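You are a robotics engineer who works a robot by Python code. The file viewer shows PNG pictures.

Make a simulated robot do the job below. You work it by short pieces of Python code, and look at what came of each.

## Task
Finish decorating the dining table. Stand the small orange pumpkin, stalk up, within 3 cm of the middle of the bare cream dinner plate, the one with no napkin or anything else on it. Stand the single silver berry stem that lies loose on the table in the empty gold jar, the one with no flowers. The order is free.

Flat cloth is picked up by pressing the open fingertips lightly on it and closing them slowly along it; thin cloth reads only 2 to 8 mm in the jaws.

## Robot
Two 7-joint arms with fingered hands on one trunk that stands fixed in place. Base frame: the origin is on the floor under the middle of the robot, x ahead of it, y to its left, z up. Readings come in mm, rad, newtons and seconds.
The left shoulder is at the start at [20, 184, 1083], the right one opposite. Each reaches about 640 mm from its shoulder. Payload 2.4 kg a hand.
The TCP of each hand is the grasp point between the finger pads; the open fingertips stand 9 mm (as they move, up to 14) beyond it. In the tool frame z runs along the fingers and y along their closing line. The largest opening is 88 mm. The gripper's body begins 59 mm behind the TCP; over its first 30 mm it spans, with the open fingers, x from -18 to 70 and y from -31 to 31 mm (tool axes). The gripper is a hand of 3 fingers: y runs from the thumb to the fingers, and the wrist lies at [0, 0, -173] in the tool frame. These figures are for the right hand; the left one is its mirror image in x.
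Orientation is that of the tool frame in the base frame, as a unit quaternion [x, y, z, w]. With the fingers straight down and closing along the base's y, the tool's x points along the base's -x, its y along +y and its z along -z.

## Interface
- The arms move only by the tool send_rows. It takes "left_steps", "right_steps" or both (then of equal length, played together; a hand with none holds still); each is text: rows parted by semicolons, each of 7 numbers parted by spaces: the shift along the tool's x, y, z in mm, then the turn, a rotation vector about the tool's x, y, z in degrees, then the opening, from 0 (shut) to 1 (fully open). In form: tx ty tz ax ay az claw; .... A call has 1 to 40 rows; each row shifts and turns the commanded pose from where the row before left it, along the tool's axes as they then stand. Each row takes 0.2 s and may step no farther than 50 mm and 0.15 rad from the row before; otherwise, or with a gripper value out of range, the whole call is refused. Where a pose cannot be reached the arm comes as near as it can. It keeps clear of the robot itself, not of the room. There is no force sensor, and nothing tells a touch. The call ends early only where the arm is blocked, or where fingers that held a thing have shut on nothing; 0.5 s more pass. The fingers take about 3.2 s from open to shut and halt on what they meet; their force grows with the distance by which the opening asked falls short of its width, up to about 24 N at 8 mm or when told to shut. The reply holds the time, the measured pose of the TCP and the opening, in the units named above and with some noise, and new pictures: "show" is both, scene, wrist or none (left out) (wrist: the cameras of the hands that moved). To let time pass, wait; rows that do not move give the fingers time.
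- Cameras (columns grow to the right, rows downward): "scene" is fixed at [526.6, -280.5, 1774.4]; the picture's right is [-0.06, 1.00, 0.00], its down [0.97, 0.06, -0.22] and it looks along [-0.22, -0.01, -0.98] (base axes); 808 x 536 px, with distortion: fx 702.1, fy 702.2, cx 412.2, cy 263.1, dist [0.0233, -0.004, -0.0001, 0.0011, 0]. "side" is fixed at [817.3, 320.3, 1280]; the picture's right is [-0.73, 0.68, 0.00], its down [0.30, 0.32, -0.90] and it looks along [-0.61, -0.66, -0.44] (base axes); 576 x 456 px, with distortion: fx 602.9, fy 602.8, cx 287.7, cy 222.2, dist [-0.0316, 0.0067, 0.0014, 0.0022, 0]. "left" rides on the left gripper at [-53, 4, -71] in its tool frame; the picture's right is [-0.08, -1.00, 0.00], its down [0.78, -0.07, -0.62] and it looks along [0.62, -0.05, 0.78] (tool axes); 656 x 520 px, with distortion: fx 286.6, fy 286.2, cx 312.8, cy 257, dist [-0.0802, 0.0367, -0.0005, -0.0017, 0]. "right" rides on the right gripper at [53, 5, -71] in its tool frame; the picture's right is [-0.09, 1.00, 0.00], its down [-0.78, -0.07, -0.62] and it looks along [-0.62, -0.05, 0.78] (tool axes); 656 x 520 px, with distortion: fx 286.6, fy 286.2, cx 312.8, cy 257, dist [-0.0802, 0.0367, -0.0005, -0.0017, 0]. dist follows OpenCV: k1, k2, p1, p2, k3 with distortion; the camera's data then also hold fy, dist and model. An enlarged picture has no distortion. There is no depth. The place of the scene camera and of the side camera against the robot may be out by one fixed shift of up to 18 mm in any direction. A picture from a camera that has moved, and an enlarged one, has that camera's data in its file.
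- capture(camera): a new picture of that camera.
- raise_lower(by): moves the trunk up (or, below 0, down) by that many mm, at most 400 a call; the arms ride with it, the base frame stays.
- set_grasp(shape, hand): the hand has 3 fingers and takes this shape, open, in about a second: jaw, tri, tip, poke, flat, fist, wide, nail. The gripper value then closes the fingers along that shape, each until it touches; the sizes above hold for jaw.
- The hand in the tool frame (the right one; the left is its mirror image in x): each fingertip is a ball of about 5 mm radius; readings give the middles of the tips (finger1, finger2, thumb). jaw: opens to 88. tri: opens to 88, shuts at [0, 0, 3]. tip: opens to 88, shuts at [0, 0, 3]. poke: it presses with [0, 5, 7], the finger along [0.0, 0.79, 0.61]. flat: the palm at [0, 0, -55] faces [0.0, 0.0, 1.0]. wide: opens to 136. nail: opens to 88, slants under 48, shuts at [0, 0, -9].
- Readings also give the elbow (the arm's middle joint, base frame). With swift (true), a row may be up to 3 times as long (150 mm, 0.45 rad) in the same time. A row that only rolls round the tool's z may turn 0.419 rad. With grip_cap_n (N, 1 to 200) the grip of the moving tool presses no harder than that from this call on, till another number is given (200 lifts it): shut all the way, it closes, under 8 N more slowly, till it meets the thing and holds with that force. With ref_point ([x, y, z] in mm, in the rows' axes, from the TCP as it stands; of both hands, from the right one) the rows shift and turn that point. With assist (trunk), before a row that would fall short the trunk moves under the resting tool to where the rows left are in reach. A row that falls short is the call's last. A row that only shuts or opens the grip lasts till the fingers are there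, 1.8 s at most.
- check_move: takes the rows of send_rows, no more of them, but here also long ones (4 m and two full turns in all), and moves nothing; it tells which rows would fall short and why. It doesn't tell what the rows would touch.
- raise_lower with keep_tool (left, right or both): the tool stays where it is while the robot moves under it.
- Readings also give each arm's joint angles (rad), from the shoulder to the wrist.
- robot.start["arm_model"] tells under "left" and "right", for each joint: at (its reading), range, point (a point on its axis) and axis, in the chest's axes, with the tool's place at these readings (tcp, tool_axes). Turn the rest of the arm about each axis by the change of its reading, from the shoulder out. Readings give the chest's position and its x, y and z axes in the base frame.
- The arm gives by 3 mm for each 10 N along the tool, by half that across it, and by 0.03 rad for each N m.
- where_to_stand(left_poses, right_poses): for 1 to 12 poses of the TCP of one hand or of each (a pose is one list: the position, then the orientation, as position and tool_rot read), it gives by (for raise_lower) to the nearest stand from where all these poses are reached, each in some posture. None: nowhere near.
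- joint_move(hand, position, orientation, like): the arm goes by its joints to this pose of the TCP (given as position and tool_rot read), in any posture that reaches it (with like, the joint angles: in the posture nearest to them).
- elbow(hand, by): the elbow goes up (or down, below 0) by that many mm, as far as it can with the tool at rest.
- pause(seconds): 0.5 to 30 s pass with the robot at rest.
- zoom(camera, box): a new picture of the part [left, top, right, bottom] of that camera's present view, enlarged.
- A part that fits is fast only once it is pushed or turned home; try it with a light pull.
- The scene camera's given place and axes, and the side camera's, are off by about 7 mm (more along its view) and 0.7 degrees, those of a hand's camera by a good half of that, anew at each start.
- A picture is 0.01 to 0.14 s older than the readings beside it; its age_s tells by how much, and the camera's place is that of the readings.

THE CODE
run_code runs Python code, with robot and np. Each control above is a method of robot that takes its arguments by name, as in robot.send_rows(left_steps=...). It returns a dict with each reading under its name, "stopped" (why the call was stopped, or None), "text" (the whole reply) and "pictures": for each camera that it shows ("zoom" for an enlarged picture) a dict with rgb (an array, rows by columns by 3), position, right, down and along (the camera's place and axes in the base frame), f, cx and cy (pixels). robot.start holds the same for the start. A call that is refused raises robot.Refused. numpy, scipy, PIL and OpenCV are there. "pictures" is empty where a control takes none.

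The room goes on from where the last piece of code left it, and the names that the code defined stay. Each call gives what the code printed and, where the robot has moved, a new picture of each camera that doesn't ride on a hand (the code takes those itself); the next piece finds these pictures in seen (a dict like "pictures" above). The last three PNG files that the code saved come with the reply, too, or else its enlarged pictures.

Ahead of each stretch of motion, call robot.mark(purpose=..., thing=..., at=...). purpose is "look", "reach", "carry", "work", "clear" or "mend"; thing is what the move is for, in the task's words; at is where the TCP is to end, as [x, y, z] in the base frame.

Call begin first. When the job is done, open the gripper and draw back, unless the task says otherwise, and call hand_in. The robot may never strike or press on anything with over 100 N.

Request:
begin()

```text
The code runs in /workdir/runs/start0.
time_s: 0.0
left_position: [325.0, -21.6, 1076.4]
left_tool_rot: [0.0, 1.0, 0.0, 0.0]
left_grip_width: 88.1
left_shape: jaw
left_fingertips: [[-7.6, 49.1, 2.2], [8.7, 48.5, 3.1], [0.3, -50.6, 2.5]]
left_joint angles: [2.203, 0.047, 1.37, 1.248, 2.218, 1.63, -0.415]
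left_elbow: [220.5, 171.4, 1220.0]
right_position: [205.7, -309.8, 1015.8]
right_tool_rot: [0.0, 1.0, -0.001, 0.0]
right_grip_width: 87.7
right_shape: jaw
right_fingertips: [[8.1, 49.1, 3.9], [-8.1, 48.7, 3.8], [0.1, -49.8, 2.6]]
right_joint angles: [2.96, -0.108, -0.705, 2.243, 0.267, -0.846, -2.438]
right_elbow: [83.8, -174.5, 1315.1]
trunk travel left (down, up): [-297.0, 533.0]
chest position: [0.4, -0.1, 1083.7]
chest axes: [[1.0, -0.0002, -0.0002], [0.0002, 1.0, 0.0001], [0.0002, -0.0001, 1.0]]
at 0 s; pictures: scene, side
```

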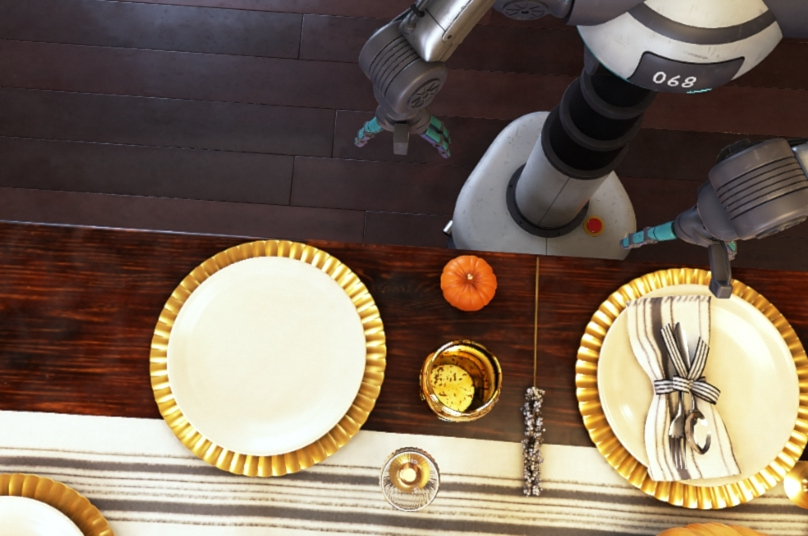

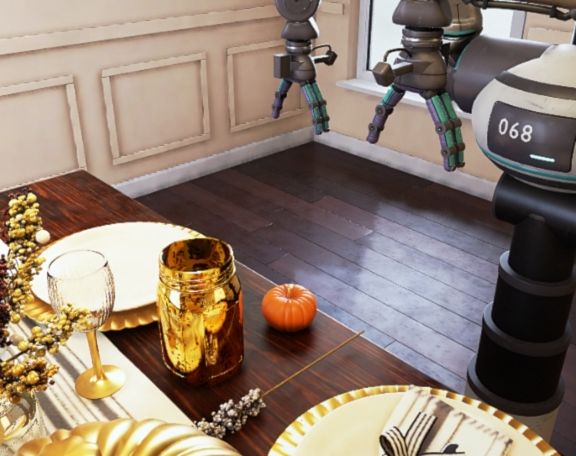

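```python
from PIL import Image
import cv2, json
s=robot.start
print(s.keys())
for k,v in s.items():
    if k not in('pictures','text'): print(k,v)
for k,p in s['pictures'].items():
    print(k,{a:b for a,b in p.items() if a!='rgb'})
def save(p,name): Image.fromarray(p['rgb']).save(name)
z1=robot.zoom(camera='scene',box=[400,230,600,520]); 
print({a:b for a,b in z1['pictures']['zoom'].items() if a!='rgb'}, z1['pictures']['zoom']['rgb'].shape)
z2=robot.zoom(camera='side',box=[130,220,380,450])
save(z1['pictures']['zoom'],'z1.png');save(z2['pictures']['zoom'],'z2.png')
```

```text
dict_keys(['stopped', 'text', 'time_s', 'left_position', 'left_tool_rot', 'left_grip_width', 'left_shape', 'left_fingertips', 'left_joint angles', 'left_elbow', 'right_position', 'right_tool_rot', 'right_grip_width', 'right_shape', 'right_fingertips', 'right_joint angles', 'right_elbow', 'trunk travel left (down, up)', 'chest position', 'chest axes', 'pictures', 'arm_model'])
stopped None
time_s 0.0
left_position [325.0, -21.6, 1076.4]
left_tool_rot [0.0, 1.0, 0.0, 0.0]
left_grip_width 88.1
left_shape jaw
left_fingertips [[-7.6, 49.1, 2.2], [8.7, 48.5, 3.1], [0.3, -50.6, 2.5]]
left_joint angles [2.203, 0.047, 1.37, 1.248, 2.218, 1.63, -0.415]
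left_elbow [220.5, 171.4, 1220.0]
right_position [205.7, -309.8, 1015.8]
right_tool_rot [0.0, 1.0, -0.001, 0.0]
right_grip_width 87.7
right_shape jaw
right_fingertips [[8.1, 49.1, 3.9], [-8.1, 48.7, 3.8], [0.1, -49.8, 2.6]]
right_joint angles [2.96, -0.108, -0.705, 2.243, 0.267, -0.846, -2.438]
right_elbow [83.8, -174.5, 1315.1]
trunk travel left (down, up) [-297.0, 533.0]
chest position [0.4, -0.1, 1083.7]
chest axes [[1.0, -0.0002, -0.0002], [0.0002, 1.0, 0.0001], [0.0002, -0.0001, 1.0]]
arm_model {'left': {'at': [2.20208, 0.04695, 1.36939, 1.24756, 2.21779, 1.63066, -0.41609], 'range': [[-1.15192, 2.96706], [-0.40143, 2.56563], [-2.56563, 2.56563], [0.03491, 2.51327], [-2.86234, 2.86234], [-2.00713, 2.00713], [-3.00197, 3.00197]], 'point': [[19.8, 123.3, 0.2], [19.8, 184.4, 0.2], [77.6, 187.8, 42.5], [216.7, 170.0, 137.8], [263.9, 114.8, 157.8], [324.5, -22.3, 166.8], [324.5, -22.3, 111.8]], 'axis': [[0.0, -1.0, 0.0001], [-0.5904, 0.0001, 0.8071], [-0.8063, -0.0469, -0.5897], [0.5709, 0.1998, -0.7964], [-0.4032, 0.9131, -0.06], [0.9148, 0.404, 0.0002], [-0.0002, 0.0001, 1.0]], 'slides': [False, False, False, False, False, False, False], 'tcp': [324.5, -22.3, -6.3], 'tool_axes': [[-1.0, 0.0003, -0.0002], [0.0003, 1.0, -0.0001], [0.0002, -0.0001, -1.0]]}, 'right': {'at': [2.96008, -0.10856, -0.70546, 2.24275, 0.26773, -0.84718, -2.43875], 'range': [[-1.15192, 2.96706], [-0.40143, 2.56563], [-2.56563, 2.56563], [0.03491, 2.51327], [-2.86234, 2.86234], [-2.00713, 2.00713], [-3.00197, 3.00197]], 'point': [[19.8, -123.1, 0.2], [19.8, -184.2, 0.2], [32.6, -176.5, 70.4], [82.6, -175.2, 232.4], [132.9, -223.9, 204.5], [205.6, -309.8, 105.1], [205.7, -309.8, 50.1]], 'axis': [[0.0, -1.0, 0.0001], [0.9836, 0.0, -0.1804], [0.1793, 0.1084, 0.9778], [0.6229, 0.7568, -0.1981], [0.4844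, -0.572, -0.662], [-0.7633, -0.6461, -0.0002], [0.0003, 0.0, -1.0]], 'slides': [False, False, False, False, False, False, False], 'tcp': [205.7, -309.8, -68.0], 'tool_axes': [[-1.0, 0.0003, -0.0003], [0.0003, 1.0, 0.0], [0.0003, 0.0, -1.0]]}}
scene {'position': array([ 526.6, -280.5, 1774.4]), 'right': array([-0.0601,  0.9982,  0.    ]), 'down': array([ 0.9738,  0.0587, -0.2199]), 'along': array([-0.2195, -0.0132, -0.9755]), 'f': 702.1, 'cx': 412.2, 'cy': 263.1, 'fy': 702.2, 'dist': array([ 0.0233, -0.004 , -0.0001,  0.0011,  0.    ]), 'model': 'radial', 'age_s': 0.041}
right {'position': array([ 153. , -305.7, 1085.7]), 'right': array([ 8.540e-02,  9.964e-01, -3.000e-04]), 'down': array([ 0.7809, -0.0667,  0.621 ]), 'along': array([ 0.6187, -0.0533, -0.7838]), 'f': 286.6, 'cx': 312.8, 'cy': 257.0, 'fy': 286.2, 'dist': array([-0.0802,  0.0367, -0.0005, -0.0017,  0.    ]), 'model': 'radial', 'age_s': 0.044}
left {'position': array([ 378.3,  -18.1, 1147.4]), 'right': array([ 8.450e-02, -9.964e-01, -8.000e-04]), 'down': array([-0.7812, -0.0667,  0.6207]), 'along': array([-0.6186, -0.0518, -0.784 ]), 'f': 286.6, 'cx': 312.8, 'cy': 257.0, 'fy': 286.2, 'dist': array([-0.0802,  0.0367, -0.0005, -0.0017,  0.    ]), 'model': 'radial', 'age_s': 0.041}
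side {'position': array([ 817.3,  320.3, 1280. ]), 'right': array([-0.7319,  0.6815,  0.    ]), 'down': array([ 0.3014,  0.3237, -0.8969]), 'along': array([-0.6112, -0.6564, -0.4423]), 'f': 602.9, 'cx': 287.7, 'cy': 222.2, 'fy': 602.8, 'dist': array([-0.0316,  0.0067,  0.0014,  0.0022,  0.    ]), 'model': 'radial', 'age_s': 0.022}
{'position': array([ 526.6, -280.5, 1774.4]), 'right': array([-0.0601,  0.9982,  0.    ]), 'down': array([ 0.9738,  0.0587, -0.2199]), 'along': array([-0.2195, -0.0132, -0.9755]), 'f': 1307.8, 'cx': 240.9, 'cy': 61.5, 'age_s': 0.041} (539, 808, 3)
at 0 s; pictures: z1.png, z2.png
```

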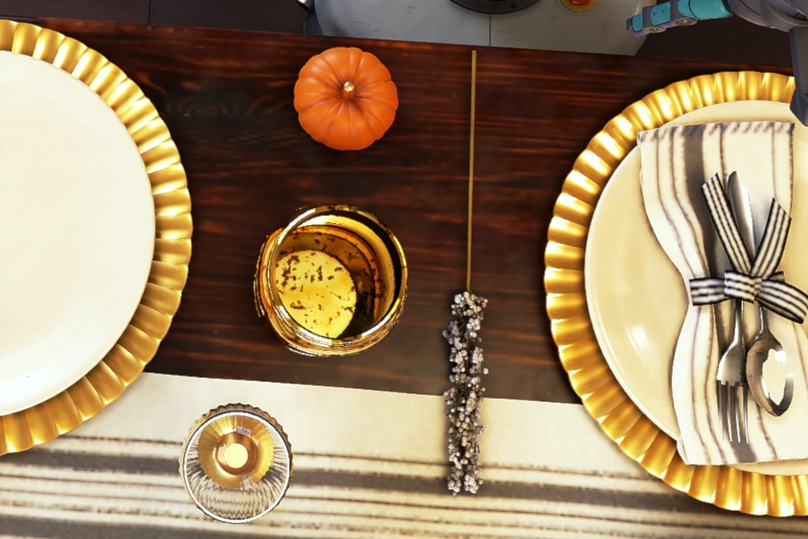

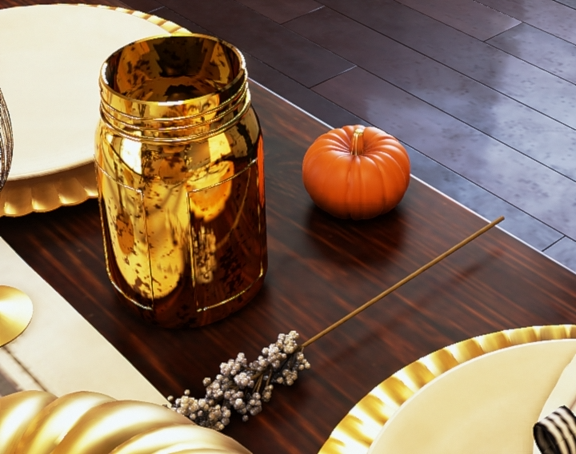

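```python
L0=robot.capture(camera='left')['pictures']['left']
R0=robot.capture(camera='right')['pictures']['right']
save(L0,'l0.png');save(R0,'r0.png')
Z1=z1['pictures']['zoom'];Z2=z2['pictures']['zoom']
S0=s['pictures']['scene'];D0=s['pictures']['side']
def ray(p,uv):
    K=np.array([[p['f'],0,p['cx']],[0,p.get('fy',p['f']),p['cy']],[0,0,1.]])
    d=p.get('dist',np.zeros(5))
    n=cv2.undistortPoints(np.array([[uv]],float),K,np.array(d,float))[0,0]
    v=n[0]*np.array(p['right'])+n[1]*np.array(p['down'])+np.array(p['along'])
    return np.array(p['position'],float),v/np.linalg.norm(v)
def proj(p,X):
    X=np.atleast_2d(X)-p['position']
    c=np.stack([X@p['right'],X@p['down'],X@p['along']],1)
    K=np.array([[p['f'],0,p['cx']],[0,p.get('fy',p['f']),p['cy']],[0,0,1.]])
    return cv2.projectPoints(c,np.zeros(3),np.zeros(3),K,np.array(p.get('dist',np.zeros(5)),float))[0][:,0]
def tri(*obs):
    A=np.zeros((3,3));b=np.zeros(3);rs=[ray(p,uv) for p,uv in obs]
    for o,v in rs:
        M=np.eye(3)-np.outer(v,v);A+=M;b+=M@o
    X=np.linalg.solve(A,b)
    return X.round(1),[round(np.linalg.norm(np.cross(X-o,v)),1) for o,v in rs]
def onz(p,uv,z):
    o,v=ray(p,uv);return (o+v*(z-o[2])/v[2]).round(1)
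print('stem end',tri((Z1,(474,51)),(Z2,(503,218))))
print('stem berry start',tri((Z1,(469,292)),(Z2,(303,345))))
print('stalk',tri((Z1,(349,88)),(Z2,(359,130))))
print('jar rim centre',tri((Z1,(337,274)),(Z2,(173,69))))
print('glass foot',tri((S0,(407,468)),(D0,(100,381))))
```

```text
stem end (array([ 278.8, -109.1,  774.9]), [np.float64(4.2), np.float64(4.2)])
stem berry start (array([ 465.3, -109.1,  774.3]), [np.float64(4.5), np.float64(4.5)])
stalk (array([ 323.9, -209.5,  821. ]), [np.float64(4.2), np.float64(4.2)])
jar rim centre (array([ 468.8, -220.4,  923. ]), [np.float64(2.9), np.float64(2.9)])
glass foot (array([ 587.6, -283. ,  758.1]), [np.float64(2.4), np.float64(2.4)])
at 0 s; pictures: l0.png, r0.png
```

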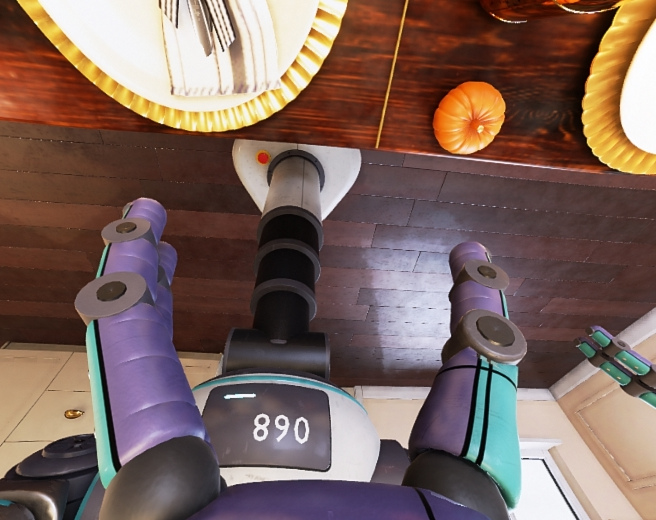

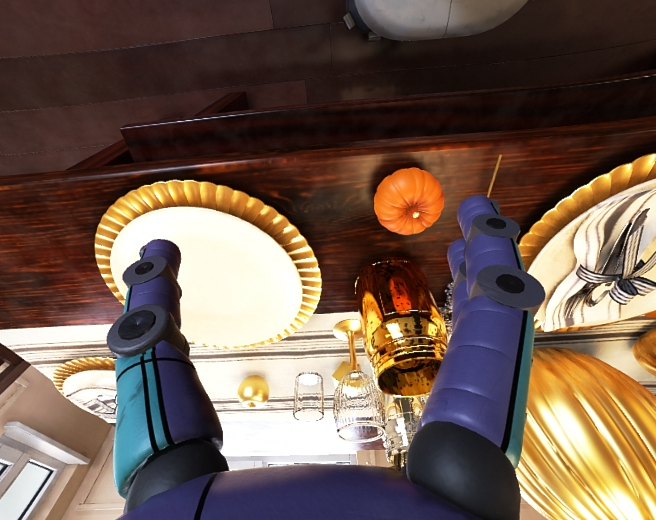

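```python
ZL=robot.zoom(camera='left',box=[350,0,550,160])['pictures']['zoom']
ZR=robot.zoom(camera='right',box=[350,130,530,270])['pictures']['zoom']
ZR2=robot.zoom(camera='right',box=[300,250,500,410])['pictures']['zoom']
save(ZL,'a.png');save(ZR,'b.png');save(ZR2,'c.png')
```

```text
at 0 s; pictures: a.png, b.png, c.png
```

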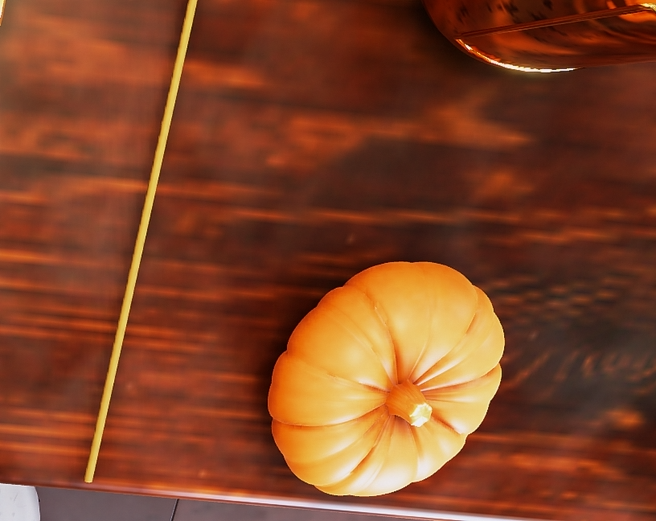

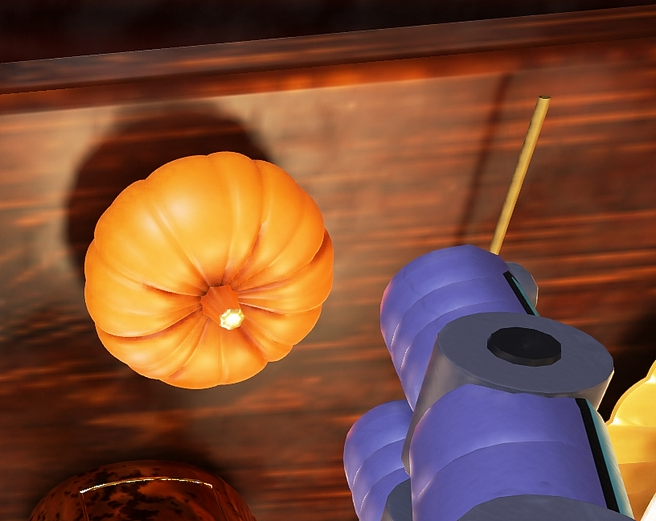

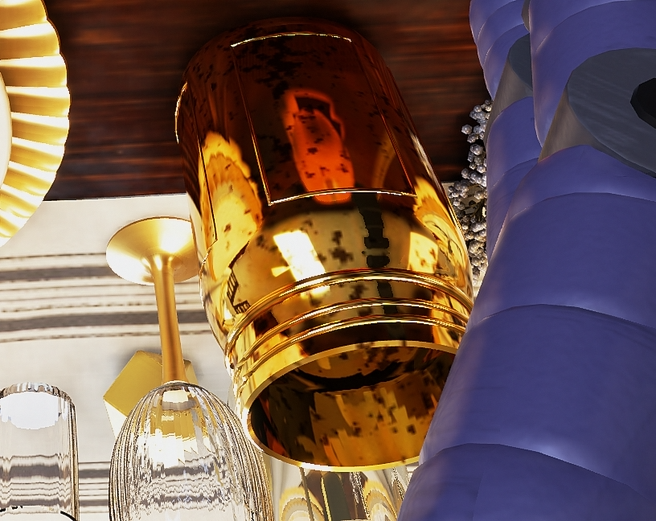

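```python
print('stem end',tri((ZL,(89,481)),(ZR,(544,97))))
print('stalk',tri((ZL,(421,414)),(ZR,(232,319))))
print('stem end',tri((ZL,(89,481)),(ZR,(544,97)),(Z1,(474,51)),(Z2,(503,218))))
print('stalk',tri((ZL,(421,414)),(ZR,(232,319)),(Z1,(349,88)),(Z2,(359,130))))
A=robot.zoom(camera='side',box=[170,365,290,455])['pictures']['zoom']
B=robot.zoom(camera='scene',box=[450,375,630,505])['pictures']['zoom']
C=robot.zoom(camera='side',box=[0,200,250,400])['pictures']['zoom']
save(A,'a.png');save(B,'b.png');save(C,'c.png')
```

```text
stem end (array([ 270.6, -108.7,  777.1]), [np.float64(0.7), np.float64(0.7)])
stalk (array([ 315.5, -208.8,  819.7]), [np.float64(0.5), np.float64(0.5)])
stem end (array([ 274.1, -108.9,  773.5]), [np.float64(3.9), np.float64(4.0), np.float64(8.0), np.float64(1.0)])
stalk (array([ 319.2, -209.7,  817.8]), [np.float64(3.6), np.float64(3.4), np.float64(7.7), np.float64(2.0)])
at 0 s; pictures: a.png, b.png, c.png
```

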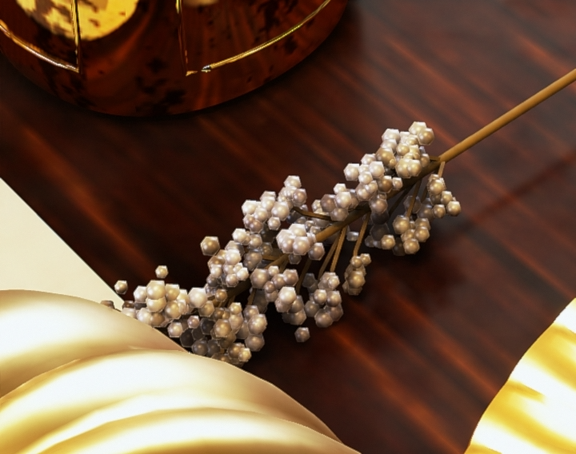

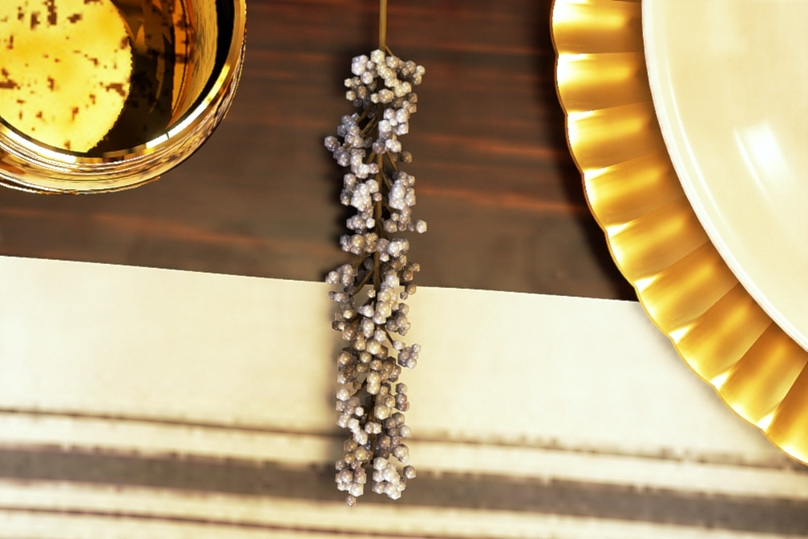

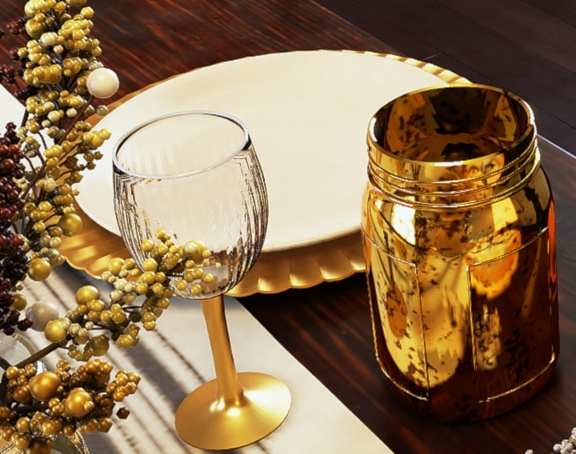

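```python
H1=robot.zoom(camera='side',box=[250,0,480,182])['pictures']['zoom']
H2=robot.zoom(camera='scene',box=[330,70,480,170])['pictures']['zoom']
P2=robot.zoom(camera='side',box=[240,268,340,347])['pictures']['zoom']
save(H1,'a.png');save(H2,'b.png');save(P2,'c.png')
```

```text
at 0 s; pictures: a.png, b.png, c.png
```

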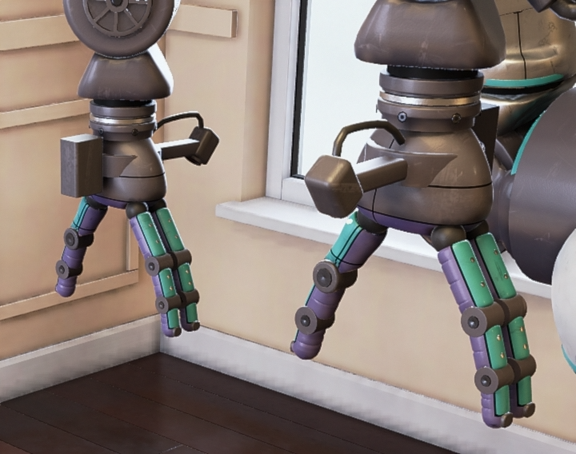

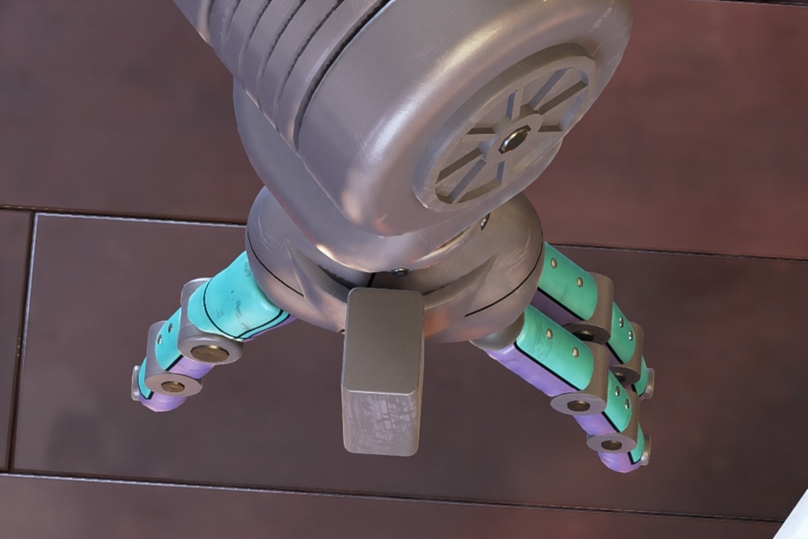

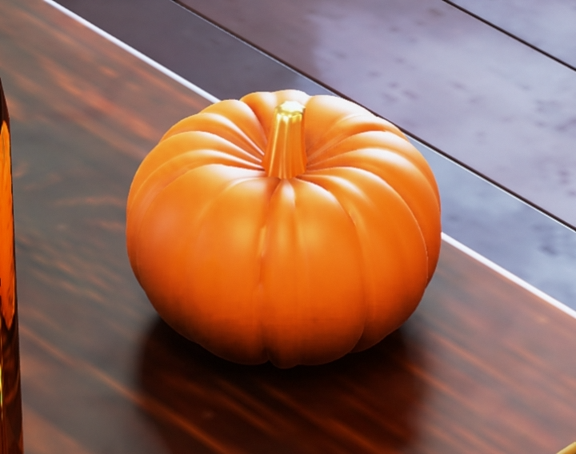

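```python
from scipy.spatial.transform import Rotation as Rot, Slerp
from scipy.optimize import least_squares
def tips(r,h):
    R=Rot.from_quat(r[h+'_tool_rot']);return np.array(r[h+'_position'])+R.apply(np.array(r[h+'_fingertips']))
def tool2base(r,h,p): return np.array(r[h+'_position'])+Rot.from_quat(r[h+'_tool_rot']).apply(p)
tl=tool2base(s,'left',[[-8,49,3],[8,49,3],[0,-50,3]]);tr=tool2base(s,'right',[[8,49,3],[-8,49,3],[0,-50,3]])
print(proj(H1,tl),proj(H1,tr),proj(H2,tr),proj(Z1,tl),proj(L0,tl),proj(L0,tr),proj(R0,tr),sep='\n')
PL=robot.zoom(camera='scene',box=[85,235,455,481])['pictures']['zoom']
J1=robot.zoom(camera='scene',box=[392,335,528,425])['pictures']['zoom']
J2=robot.zoom(camera='side',box=[140,225,255,316])['pictures']['zoom']
save(PL,'a.png');save(J1,'b.png');save(J2,'c.png')
```

```text
[[494.25749622 411.10887574]
 [517.26855165 401.27919871]
 [309.99626956 347.37072432]]
[[193.52626276 324.48167323]
 [174.5250718  330.17678462]
 [ 70.79963052 291.78228865]]
[[625.90805614 335.25319785]
 [622.21715832 404.84430124]
 [164.73810708 343.68978969]]
[[818.48369928  31.97802415]
 [817.42152373   4.04502444]
 [638.72921386   7.57789402]]
[[148.22971177 211.55397531]
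 [160.96678731 253.71877213]
 [458.91732642 254.79301155]]
[[581.45167388 344.20058668]
 [595.19823063 332.63006174]
 [713.81051094 348.00701506]]
[[476.89597391 211.62123504]
 [464.15886098 254.15416994]
 [162.47881313 255.60340302]]
at 0 s; pictures: a.png, b.png, c.png
```

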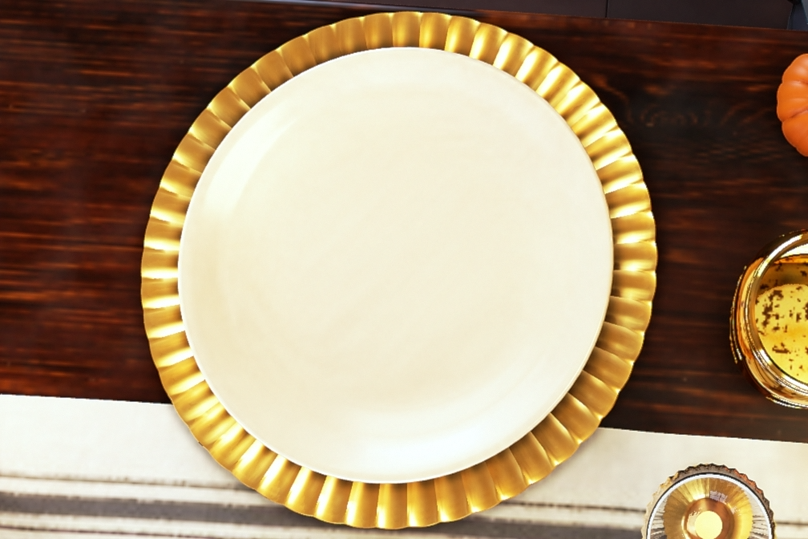

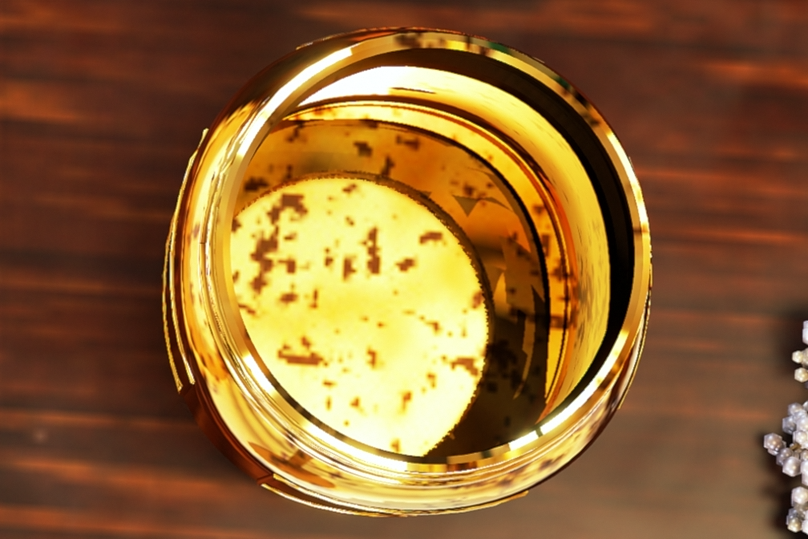

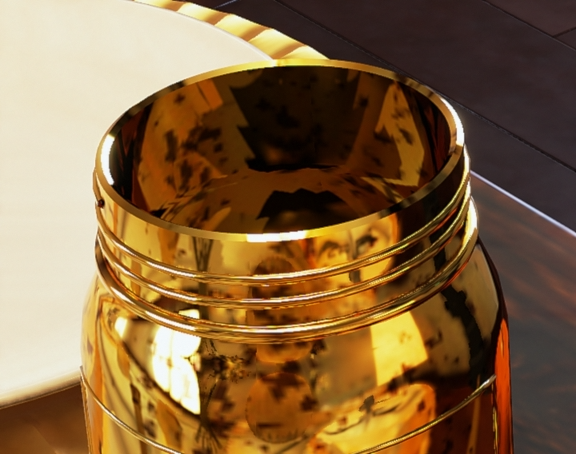

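```python
PR=robot.zoom(camera='right',box=[85,165,335,363])['pictures']['zoom']
PD=robot.zoom(camera='side',box=[10,190,230,364])['pictures']['zoom']
FL=robot.zoom(camera='left',box=[556,310,656,390])['pictures']['zoom']
save(PR,'a.png');save(PD,'b.png');save(FL,'c.png')
```

```text
at 0 s; pictures: a.png, b.png, c.png
```

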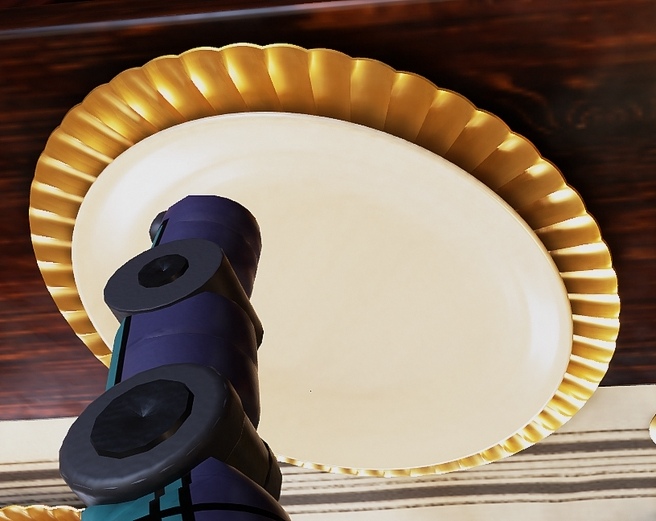

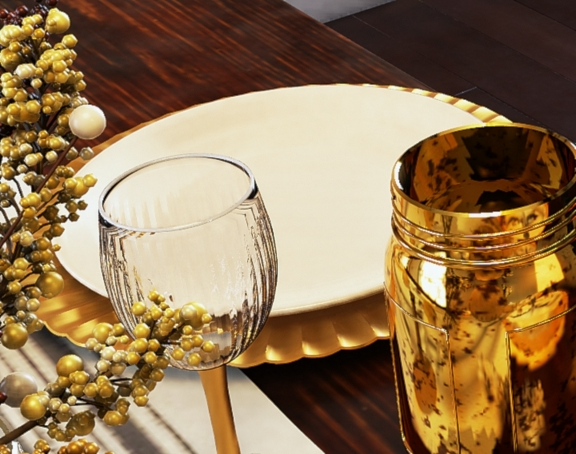

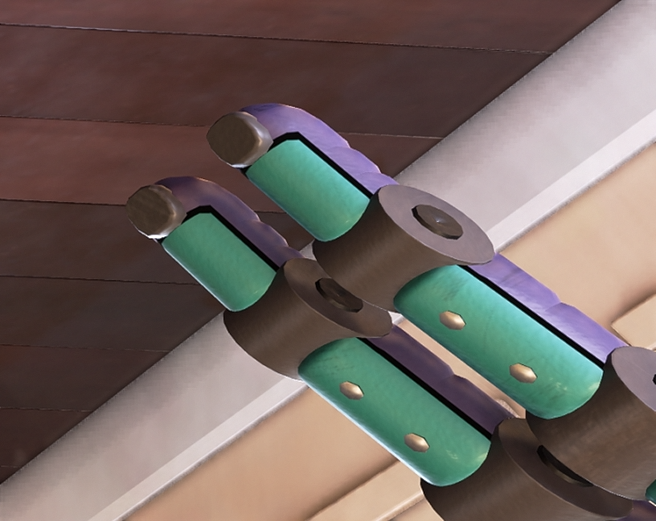

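```python
for n,ps in dict(scene=[S0,Z1,B,H2,PL,J1],side=[D0,Z2,A,C,H1,P2,J2,PD],left=[L0,ZL,FL],right=[R0,ZR,ZR2,PR]).items():
    for p in ps: p['cam']=n
CAMS=['scene','side','left','right']
corr={c:np.zeros(6) for c in CAMS}
def fix(p,cr=None):
    c=(cr or corr)[p['cam']]
    M=np.stack([p['right'],p['down'],p['along']],1)
    q={k:v for k,v in p.items()}
    q['position']=np.array(p['position'])+M@c[:3]
    M2=M@Rot.from_rotvec(np.radians(c[3:])).as_matrix()
    q['right'],q['down'],q['along']=M2.T
    return q
known=[(H1,(494,415),tl[0]),(H1,(305,346),tl[2]),(H1,(171,329),tr[1]),(H1,(65,289),tr[2]),(H2,(158,392),tr[2]),(H2,(620,452),tr[1])]
pts={'end':[(ZL,(89,481)),(ZR,(544,97)),(Z1,(474,51)),(Z2,(503,218))],
     'stalk':[(ZL,(421,414)),(ZR,(232,319)),(Z1,(349,88)),(P2,(291,107))],
     'bstart':[(B,(383,44)),(A,(443,157))],
     'glassrim':[(Z1,(236,467)),(PD,(178,191))],
     }
circs={'jar':[(J1,[(231,240),(420,47),(636,255),(425,456),(580,392),(290,400)]),(J2,[(108,170),(280,233),(457,133),(310,66),(400,205),(170,220)]),(ZR2,[(247,410),(330,465),(380,348),(300,359),(270,448),(410,461)])],
 'plate':[(PL,[(179,270),(400,47),(613,260),(395,483)]),(PR,[(72,250),(270,112),(573,325),(390,469),(450,161),(140,142)]),(PD,[(340,85),(300,310),(380,291),(55,250),(150,123),(450,105)])],
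 'charger':[(PL,[(141,275),(400,12),(658,262),(395,528)]),(PR,[(29,205),(270,44),(620,310),(400,477)]),(PD,[(300,360),(385,338),(60,337)]),(L0,[(582,115),(600,163),(640,174),(597,50)])],
 'foot':[(C,[(175,420),(291,400),(232,450),(243,372)]),(ZR2,[(106,250),(160,217),(150,285)])]}
init_c={'jar':[461,-220,923,40],'plate':[440,-480,785,138],'charger':[440,-480,775,165],'foot':[580,-283,763,35]}
def BA(verbose=True):
    pn=list(pts);cn=list(circs)
    x0=np.concatenate([np.zeros(24)]+[tri(*pts[k])[0] for k in pn]+[init_c[k] for k in cn])
    def un(x):
        cr={c:x[6*i:6*i+6] for i,c in enumerate(CAMS)}
        P={k:x[24+3*i:27+3*i] for i,k in enumerate(pn)};o=24+3*len(pn)
        Cc={k:x[o+4*i:o+4*i+4] for i,k in enumerate(cn)}
        return cr,P,Cc
    th=np.linspace(0,2*np.pi,720)
    def res(x):
        cr,P,Cc=un(x);r=[]
        for c in CAMS:
            st,sr=(9,0.6) if c in('scene','side') else (2.5,0.3)
            r+=list(cr[c][:3]/st)+list(cr[c][3:]/sr)
        for p,uv,X in known:
            o,v=ray(fix(p,cr),uv);r+=list(np.cross(X-o,v)/1.0)
        for k in pn:
            for p,uv in pts[k]:
                o,v=ray(fix(p,cr),uv);r+=list(np.cross(P[k]-o,v)/0.8)
        for k in cn:
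            c=Cc[k]
            for p,uvs in circs[k]:
                q=fix(p,cr)
                for uv in uvs:
                    o,v=ray(q,uv);X=o+v*(c[2]-o[2])/v[2];d=X[:2]-c[:2];n=np.linalg.norm(d)
                    t=np.array([-d[1],d[0],0])/n;m=np.cross(t,v);m/=np.linalg.norm(m)
                    r.append((n-c[3])*abs(m[:2]@d/n)/1.0)
        return np.array(r)
    sol=least_squares(res,x0,loss='soft_l1',f_scale=2)
    cr,P,Cc=un(sol.x)
    sd=np.sqrt(np.diag(np.linalg.inv(sol.jac.T@sol.jac)));_,Ps,Cs=un(sd)
    if verbose:
        print('rms',np.sqrt(np.mean(sol.fun**2)),'max',abs(sol.fun).max())
        for c in CAMS: print(c,cr[c].round(2))
        for k in pn: print(k,P[k].round(1),Ps[k].round(1))
        for k in cn: print(k,Cc[k].round(1),Cs[k].round(1))
    return cr,P,Cc
np.set_printoptions(suppress=True,linewidth=160)
corr,PT,CC=BA()
# table edge: planes from two cameras
def line3(p1,a1,b1,p2,uvs):
    o,v=ray(fix(p1),a1);_,w=ray(fix(p1),b1);n=np.cross(v,w)
    out=[]
    for uv in uvs:
        o2,u=ray(fix(p2),uv);out.append(o2+u*((o-o2)@n)/(u@n))
    return np.array(out).round(1)
print('runner edge',line3(Z1,(146,372),(582,404),Z2,[(0,237),(165,398)]))
print('runner edge',line3(Z1,(146,372),(582,404),ZR2,[(48,199),(186,193)]))
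print('stem top',onz(fix(B),(368,498),PT['end'][2]))
print('rod',line3(ZL,(89,481),(193,0),Z2,[(503,218),(400,283),(303,345)]))
# pumpkin outline
for p,uvs in [(Z1,[(293,97),(398,97),(345,47),(345,150)]),(ZL,[(268,400),(505,340),(405,262),(350,496)]),(ZR,[(84,275),(333,255),(225,152),(195,389)]),(P2,[(126,215),(442,225)])]:
    print([onz(fix(p),uv,787) for uv in uvs])
print('box',tri((fix(H2),(343,388)),(fix(H1),(61,138))),tri((fix(H2),(418,391)),(fix(H1),(75,141))),tri((fix(H2),(416,455)),(fix(H1),(75,196))))
```

```text
rms 0.4754215364768698 max 1.7920295162326605
scene [-3.66 -4.65  0.42  0.39  0.37 -0.29]
side [ 1.99 -6.02  9.29 -0.4   0.09 -0.12]
left [-1.59  0.97 -0.37 -0.07  0.06  0.01]
right [ 0.76 -0.75 -0.77  0.25 -0.41 -0.07]
end [ 268.9 -108.9  773.9] [1.3 1.3 1.7]
stalk [ 314.1 -209.5  817.9] [1.2 1.1 1.5]
bstart [ 454.7 -108.7  773.3] [1.8 1.5 2.1]
glassrim [ 582.6 -277.3  934.7] [1.9 1.5 1.7]
jar [ 459.8 -219.2  923.6   41.2] [1.4 1.1 1.2 0.4]
plate [ 434.3 -485.6  788.5  138.6] [1.4 1.9 1.9 0.7]
charger [ 434.8 -486.1  775.2  166.5] [1.4 1.9 2.  0.9]
foot [ 580.4 -277.   761.2   31.6] [2.  1.8 2.  0.5]
runner edge [[ 531.  -347.5  759.5]
 [ 532.6 -144.1  757.5]]
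runner edge [[ 531.1 -338.1  759.2]
 [ 531.7 -262.5  759.7]]
stem top [ 601.7 -110.   773.9]
rod [[ 268.5 -109.2  773.4]
 [ 371.7 -108.4  774.5]
 [ 455.3 -108.   774.5]]
[array([ 317.9, -249.8,  787. ]), array([ 312.6, -168.9,  787. ]), array([ 275.6, -211.6,  787. ]), array([ 356.6, -207.9,  787. ])]
[array([ 308.3, -167.2,  787. ]), array([ 335.6, -247. ,  787. ]), array([ 355.9, -199.4,  787. ]), array([ 275.9, -213.4,  787. ])]
[array([ 310.9, -249.9,  787. ]), array([ 310.6, -168.9,  787. ]), array([ 272.6, -208.6,  787. ]), array([ 360.2, -208. ,  787. ])]
[array([ 344.6, -236.7,  787. ]), array([ 289.8, -180.1,  787. ])]
box (array([ 246.7, -316.1, 1116.5]), [np.float64(0.6), np.float64(0.6)]) (array([ 247.3, -302.6, 1117.2]), [np.float64(1.4), np.float64(1.4)]) (array([ 247.7, -302.8, 1087. ]), [np.float64(1.2), np.float64(1.2)])
at 0 s; pictures: none, as the robot has not moved
```

```python
def base2tool(r,h,X): return Rot.from_quat(r[h+'_tool_rot']).inv().apply(np.array(X)-np.array(r[h+'_position']))
for n,a,b in [('thumb pip',(493,331),(324,276)),('thumb dip',(486,272),(304,320)),('f pip',(111,291),(473,322)),('f dip',(126,228),(486,380))]:
    X,e=tri((fix(L0),a),(fix(H1),b));print(n,base2tool(s,'left',X).round(1),e)
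def ori(az,tilt):
    # camera on the outer/top side; tilt 0 = fingers down, 90 = fingers level along azimuth az
    return Rot.from_euler('z',az,degrees=True)*Rot.from_euler('y',-tilt,degrees=True)*Rot.from_euler('x',180,degrees=True)
def rows_from(p0,R0_,poses):
    out=[];p=np.array(p0,float);R=R0_
    for q,Q,g in poses:
        d=R.inv().apply(np.array(q)-p);a=np.degrees((R.inv()*Q).as_rotvec())
        out.append(' '.join('%.3f'%v for v in list(d)+list(a))+' %.4f'%g);p=np.array(q,float);R=Q
    return '; '.join(out)
p0=np.array(s['right_position']);Rs=Rot.from_quat(s['right_tool_rot'])
PK=np.array([315,-209.5,786.])
Rg=ori(10,33)
pre=PK-Rg.apply([0,0,85])
mid=Rot.from_euler('y',-16,degrees=True)*ori(95,0)
plan=[((p0+pre)/2,mid,1),(pre,Rg,1),(PK,Rg,1),(PK+[0,0,60],Rg,1),([434,-486,850],ori(-35,33),1),([434,-486,797],ori(-35,33),1),([400,-460,880],ori(-35,33),1),([340,-330,980],ori(-20,20),1),([380,-130,960],ori(0,0),1),([438,-109,860],ori(0,0),1),([438,-109,775],ori(0,0),1),([438,-109,1000],ori(0,0),1),([460,-219,1120],ori(0,90),1),([460,-219,940],ori(0,80),1)]
r=robot.check_move(right_steps=rows_from(p0,Rs,plan));print(r['text'])
```

```text
thumb pip [ -0.6 -43.2 -30.4] [np.float64(0.1), np.float64(0.1)]
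thumb dip [ -2.3 -50.7 -10. ] [np.float64(0.1), np.float64(0.1)]
f pip [-12.9  39.1 -33.9] [np.float64(1.4), np.float64(1.4)]
f dip [-12.2  47.3 -12.6] [np.float64(1.2), np.float64(1.2)]
right hand would fall short: row 1, 2 (row 1: joint 4 at its end (1 is at the shoulder); short by 5.0 mm and 0.07 rad; another posture of the arm reaches the last pose; with assist the robot looks for a place from which the rows are in reach)
right fingertips at the last pose, as now bent (base frame): [[466.0, -268.0, 946.0], [463.0, -268.0, 931.0], [463.0, -169.0, 939.0]]
at 0 s; pictures: scene, side
```

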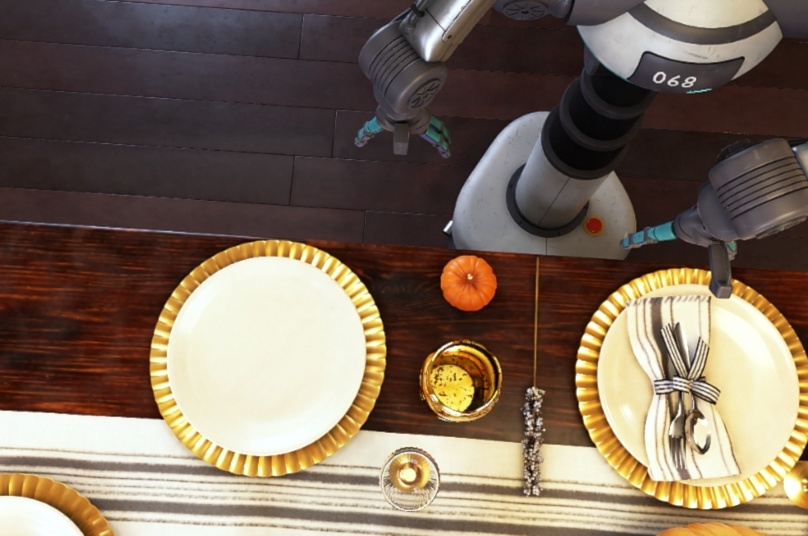

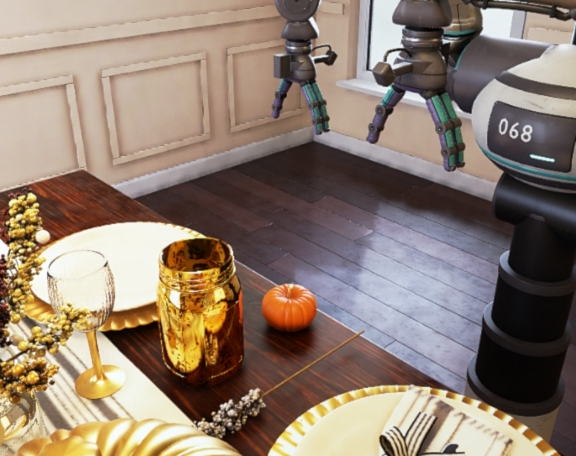

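```python
from scipy.interpolate import CubicSpline, PchipInterpolator
from math import comb
CP=np.array([205.7,-309.8,1015.8]);CR=Rot.from_quat([0,1,0,0]);CG=1.0
def bez(ps,u):
    ps=np.array(ps,float);n=len(ps)-1
    return sum(comb(n,i)*u**i*(1-u)**(n-i)*ps[i] for i in range(n+1))
def sample(f,vmax=35,wmax=0.14,ramp=2.5):
    us=np.linspace(0,1,300);P=[f(u) for u in us]
    c=[0]+[max(np.linalg.norm(b[0]-a[0])/vmax,(a[1].inv()*b[1]).magnitude()/wmax,1e-6) for a,b in zip(P,P[1:])]
    c=np.cumsum(c);n=1
    while True:
        k=np.arange(n);w=np.minimum(1,np.minimum(k+1,n-k)/ramp)
        if w.sum()>=c[-1]:break
        n+=1
    return [f(np.interp(t,c,us)) for t in np.cumsum(w)/w.sum()*c[-1]]
def chk(poses):
    r=robot.check_move(right_steps=rows_from(CP,CR,poses));print(len(poses),'rows:',r['text'])
def go(poses,show='wrist',**kw):
    global CP,CR,CG,last
    r=robot.send_rows(right_steps=rows_from(CP,CR,poses),show=show,**kw);last=r
    CP,CR,CG=np.array(poses[-1][0],float),poses[-1][1],poses[-1][2]
    for k,p in r['pictures'].items():p['cam']=k
    print('stopped',r['stopped'],'t',r['time_s'],'pos',r['right_position'],'err',(np.array(r['right_position'])-CP).round(1),np.degrees((Rot.from_quat(r['right_tool_rot'])*CR.inv()).as_rotvec()).round(2))
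    print('width',r['right_grip_width'],'tips',r['right_fingertips'],'q',r['right_joint angles'],'elbow',r['right_elbow'],'chest',r['chest position'])
    if r['stopped']: print(r['text'])
    return r
def zoom(c,box):
    p=robot.zoom(camera=c,box=[int(v) for v in box])['pictures']['zoom'];p['cam']=c;return p
def cap(c):
    p=robot.capture(camera=c)['pictures'][c];p['cam']=c;return p
TILT=31
pre=PK+[-14,0,85]
def f1(u):
    p=bez([CP,CP+[60,45,-15],pre+[-5,-5,55],pre],u)
    R=Rot.from_euler('z',5,degrees=True)*Rot.from_euler('y',-TILT*u**1.5,degrees=True)*ori(175*(1-u),0)
    return p,R,1-0.15*u
P1=sample(f1,wmax=0.147,ramp=1.8)
Rg=ori(5,TILT)
chk(P1+[(PK,Rg,1),(PK+[0,0,60],Rg,1),([434,-486,850],ori(-35,TILT),1),([434,-486,790],ori(-35,TILT),1),([410,-470,880],ori(-35,TILT),1)])
```

```text
28 rows: every row is in reach
right fingertips at the last pose, as now bent (base frame): [[389.0, -515.0, 880.0], [378.0, -507.0, 872.0], [440.0, -430.0, 877.0]]
at 0 s; pictures: scene, side
```

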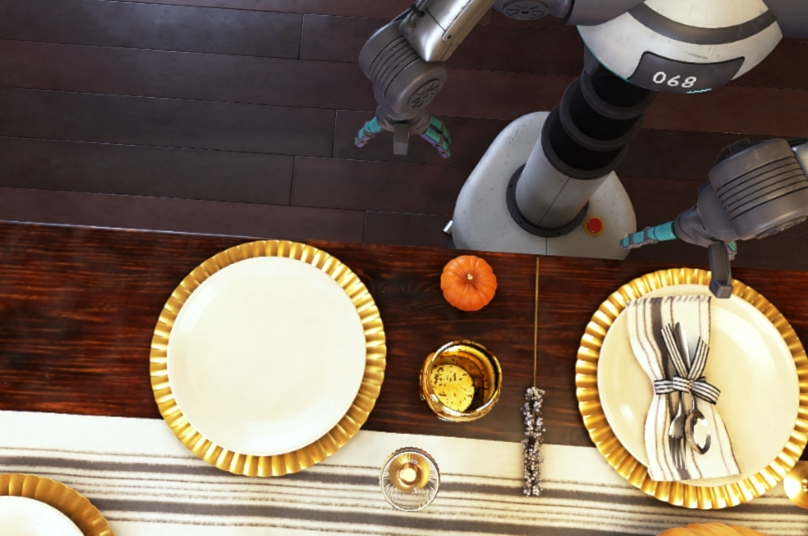

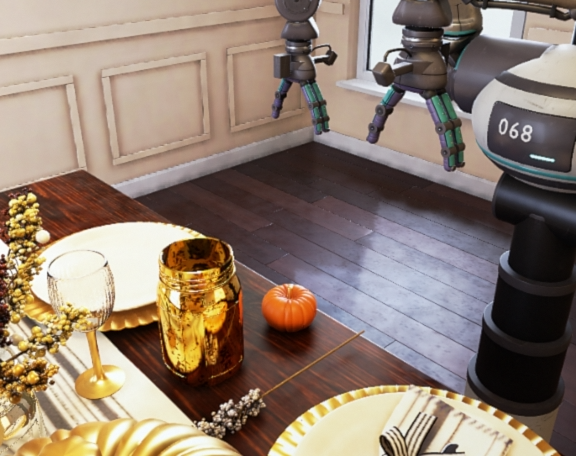

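```python
robot.mark(purpose='reach',thing='small orange pumpkin',at=PK.tolist())
r=robot.set_grasp(shape='wide',hand='right');print(r['right_grip_width'],r['right_fingertips'],r['right_position'])
r=go(P1)
R1=r['pictures']['right'];save(R1,'a.png')
print(proj(fix(R1),[PT['stalk'],PK,PT['end'],PT['bstart']]))
```

```text
134.6 [[7.5, 72.0, -12.2], [-8.2, 71.5, -12.5], [0.4, -72.9, -14.5]] [205.8, -309.7, 1015.8]
stopped None t 5.9 pos [300.8, -209.4, 870.1] err [-0.2  0.1 -0.9] [0.01 0.01 0.12]
width 122.2 tips [[8.9, 63.6, -5.4], [-7.5, 64.5, -4.8], [-0.2, -64.5, -6.3]] q [2.346, -0.175, -0.264, 2.452, 2.604, -0.719, -1.117] elbow [207.4, -149.4, 1231.4] chest [0.5, -0.1, 1083.6]
[[319.32395116 216.27265159]
 [320.80627952 215.57962298]
 [174.26638653 281.0069716 ]
 [164.22608661 -10.48892696]]
at 6 s; pictures: scene, side, a.png
```

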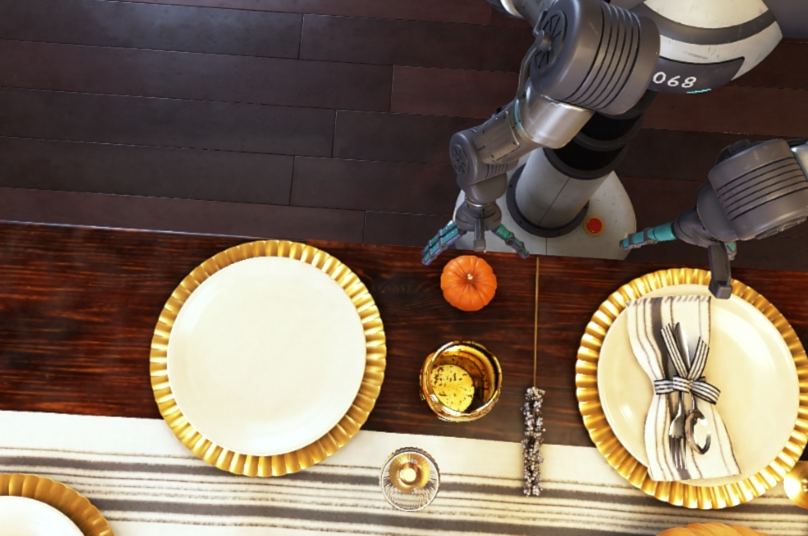

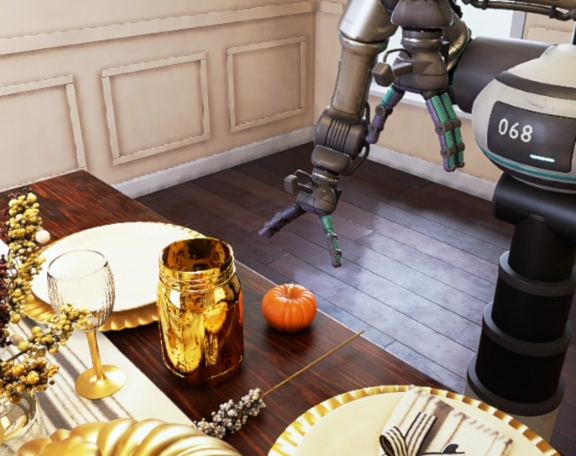

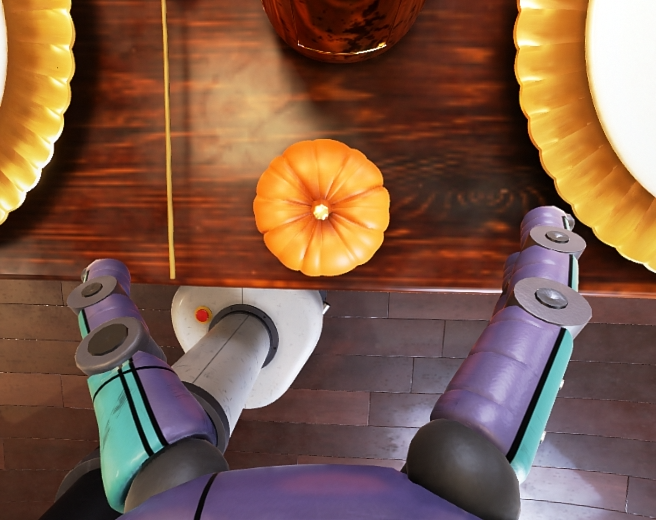

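```python
R1a=zoom('right',[150,120,400,318]);save(R1a,'a.png')
R1b=zoom('right',[406,0,656,198]);save(R1b,'b.png')
pts['end'].append((R1,(172.6,278)));pts['stalk'].append((R1,(321,212)))
circs['plate'].append((R1,[(586,25),(600,120),(640,183)]))
circs['charger'].append((R1,[(514,35),(529,135),(600,238)]))
corr,PT,CC=BA()
print([onz(fix(R1),uv,788) for uv in [(253,208),(391,208),(322,139),(320,277)]])
print('runner edge',line3(Z1,(146,372),(582,404),Z2,[(0,237),(165,398)]))
print('runner edge',line3(Z1,(146,372),(582,404),ZR2,[(48,199),(186,193)]))
```

```text
rms 0.49835404286024765 max 1.8311684157613433
scene [-3.38 -8.49  2.83  0.13  0.34 -0.29]
side [ 3.68 -7.28 11.96 -0.43 -0.06  0.08]
left [-1.14  1.02 -1.02 -0.01  0.17  0.05]
right [ 0.99  0.21  0.55  0.13 -0.46 -0.12]
end [ 270.1 -109.8  775.4] [0.7 0.8 1.4]
stalk [ 315.  -210.2  819.3] [0.6 0.5 1.3]
bstart [ 455.  -109.5  775.1] [1.4 1.  1.8]
glassrim [ 581.8 -277.4  936.4] [1.6 1.4 1.4]
jar [ 459.4 -219.6  924.8   41.1] [1.1 0.8 1.  0.4]
plate [ 434.9 -485.   790.9  138. ] [1.  1.4 1.4 0.6]
charger [ 435.4 -485.4  777.6  165.6] [1.1 1.4 1.5 0.8]
foot [ 580.2 -277.4  763.4   31.5] [1.6 1.4 1.7 0.5]
[array([ 317.3, -168.9,  788. ]), array([ 318.8, -250.8,  788. ]), array([ 357.6, -209.4,  788. ]), array([ 276.4, -210. ,  788. ])]
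runner edge [[ 531.2 -347.5  762. ]
 [ 532.7 -144.7  759.8]]
runner edge [[ 531.2 -338.3  761.4]
 [ 531.8 -263.   761.8]]
at 6 s; pictures: a.png, b.png
```

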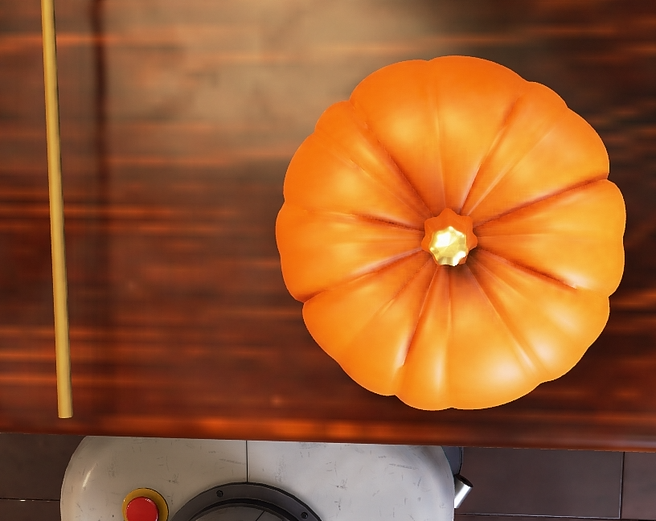

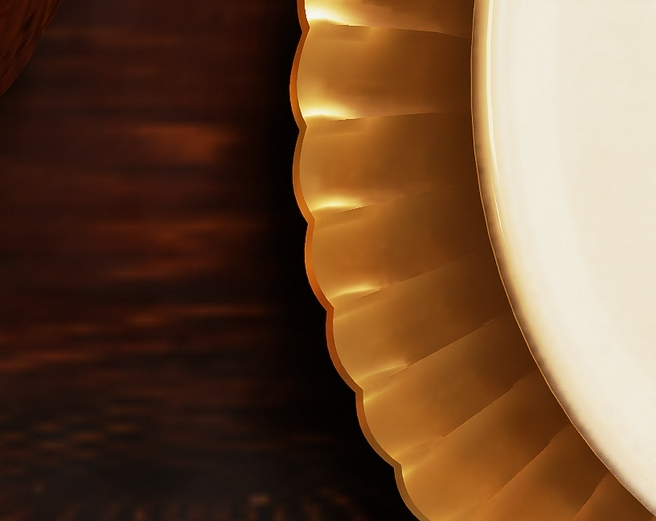

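```python
PK=np.array([315.5,-210,785.])
a=CP.copy()
P2_=sample(lambda u:(bez([a,a+[2,0,-50],PK],u),Rg,0.85-0.11*u),vmax=22,ramp=2.5)
r=go(P2_+[(PK,Rg,0.0)],grip_cap_n=12)
R2=r['pictures']['right'];save(R2,'a.png')
D2=zoom('side',[225,235,355,338]);save(D2,'b.png')
```

```text
stopped None t 9.6 pos [315.7, -210.6, 783.6] err [ 0.2 -0.6 -1.4] [-0.03  0.12  0.23]
width 70.4 tips [[7.8, 39.5, 2.7], [-8.3, 39.3, 3.9], [0.3, -43.1, 3.3]] q [1.93, -0.171, -0.264, 2.185, 2.77, -0.841, -1.178] elbow [251.1, -150.7, 1144.4] chest [0.5, -0.1, 1083.8]
at 10 s; pictures: scene, side, a.png, b.png
```

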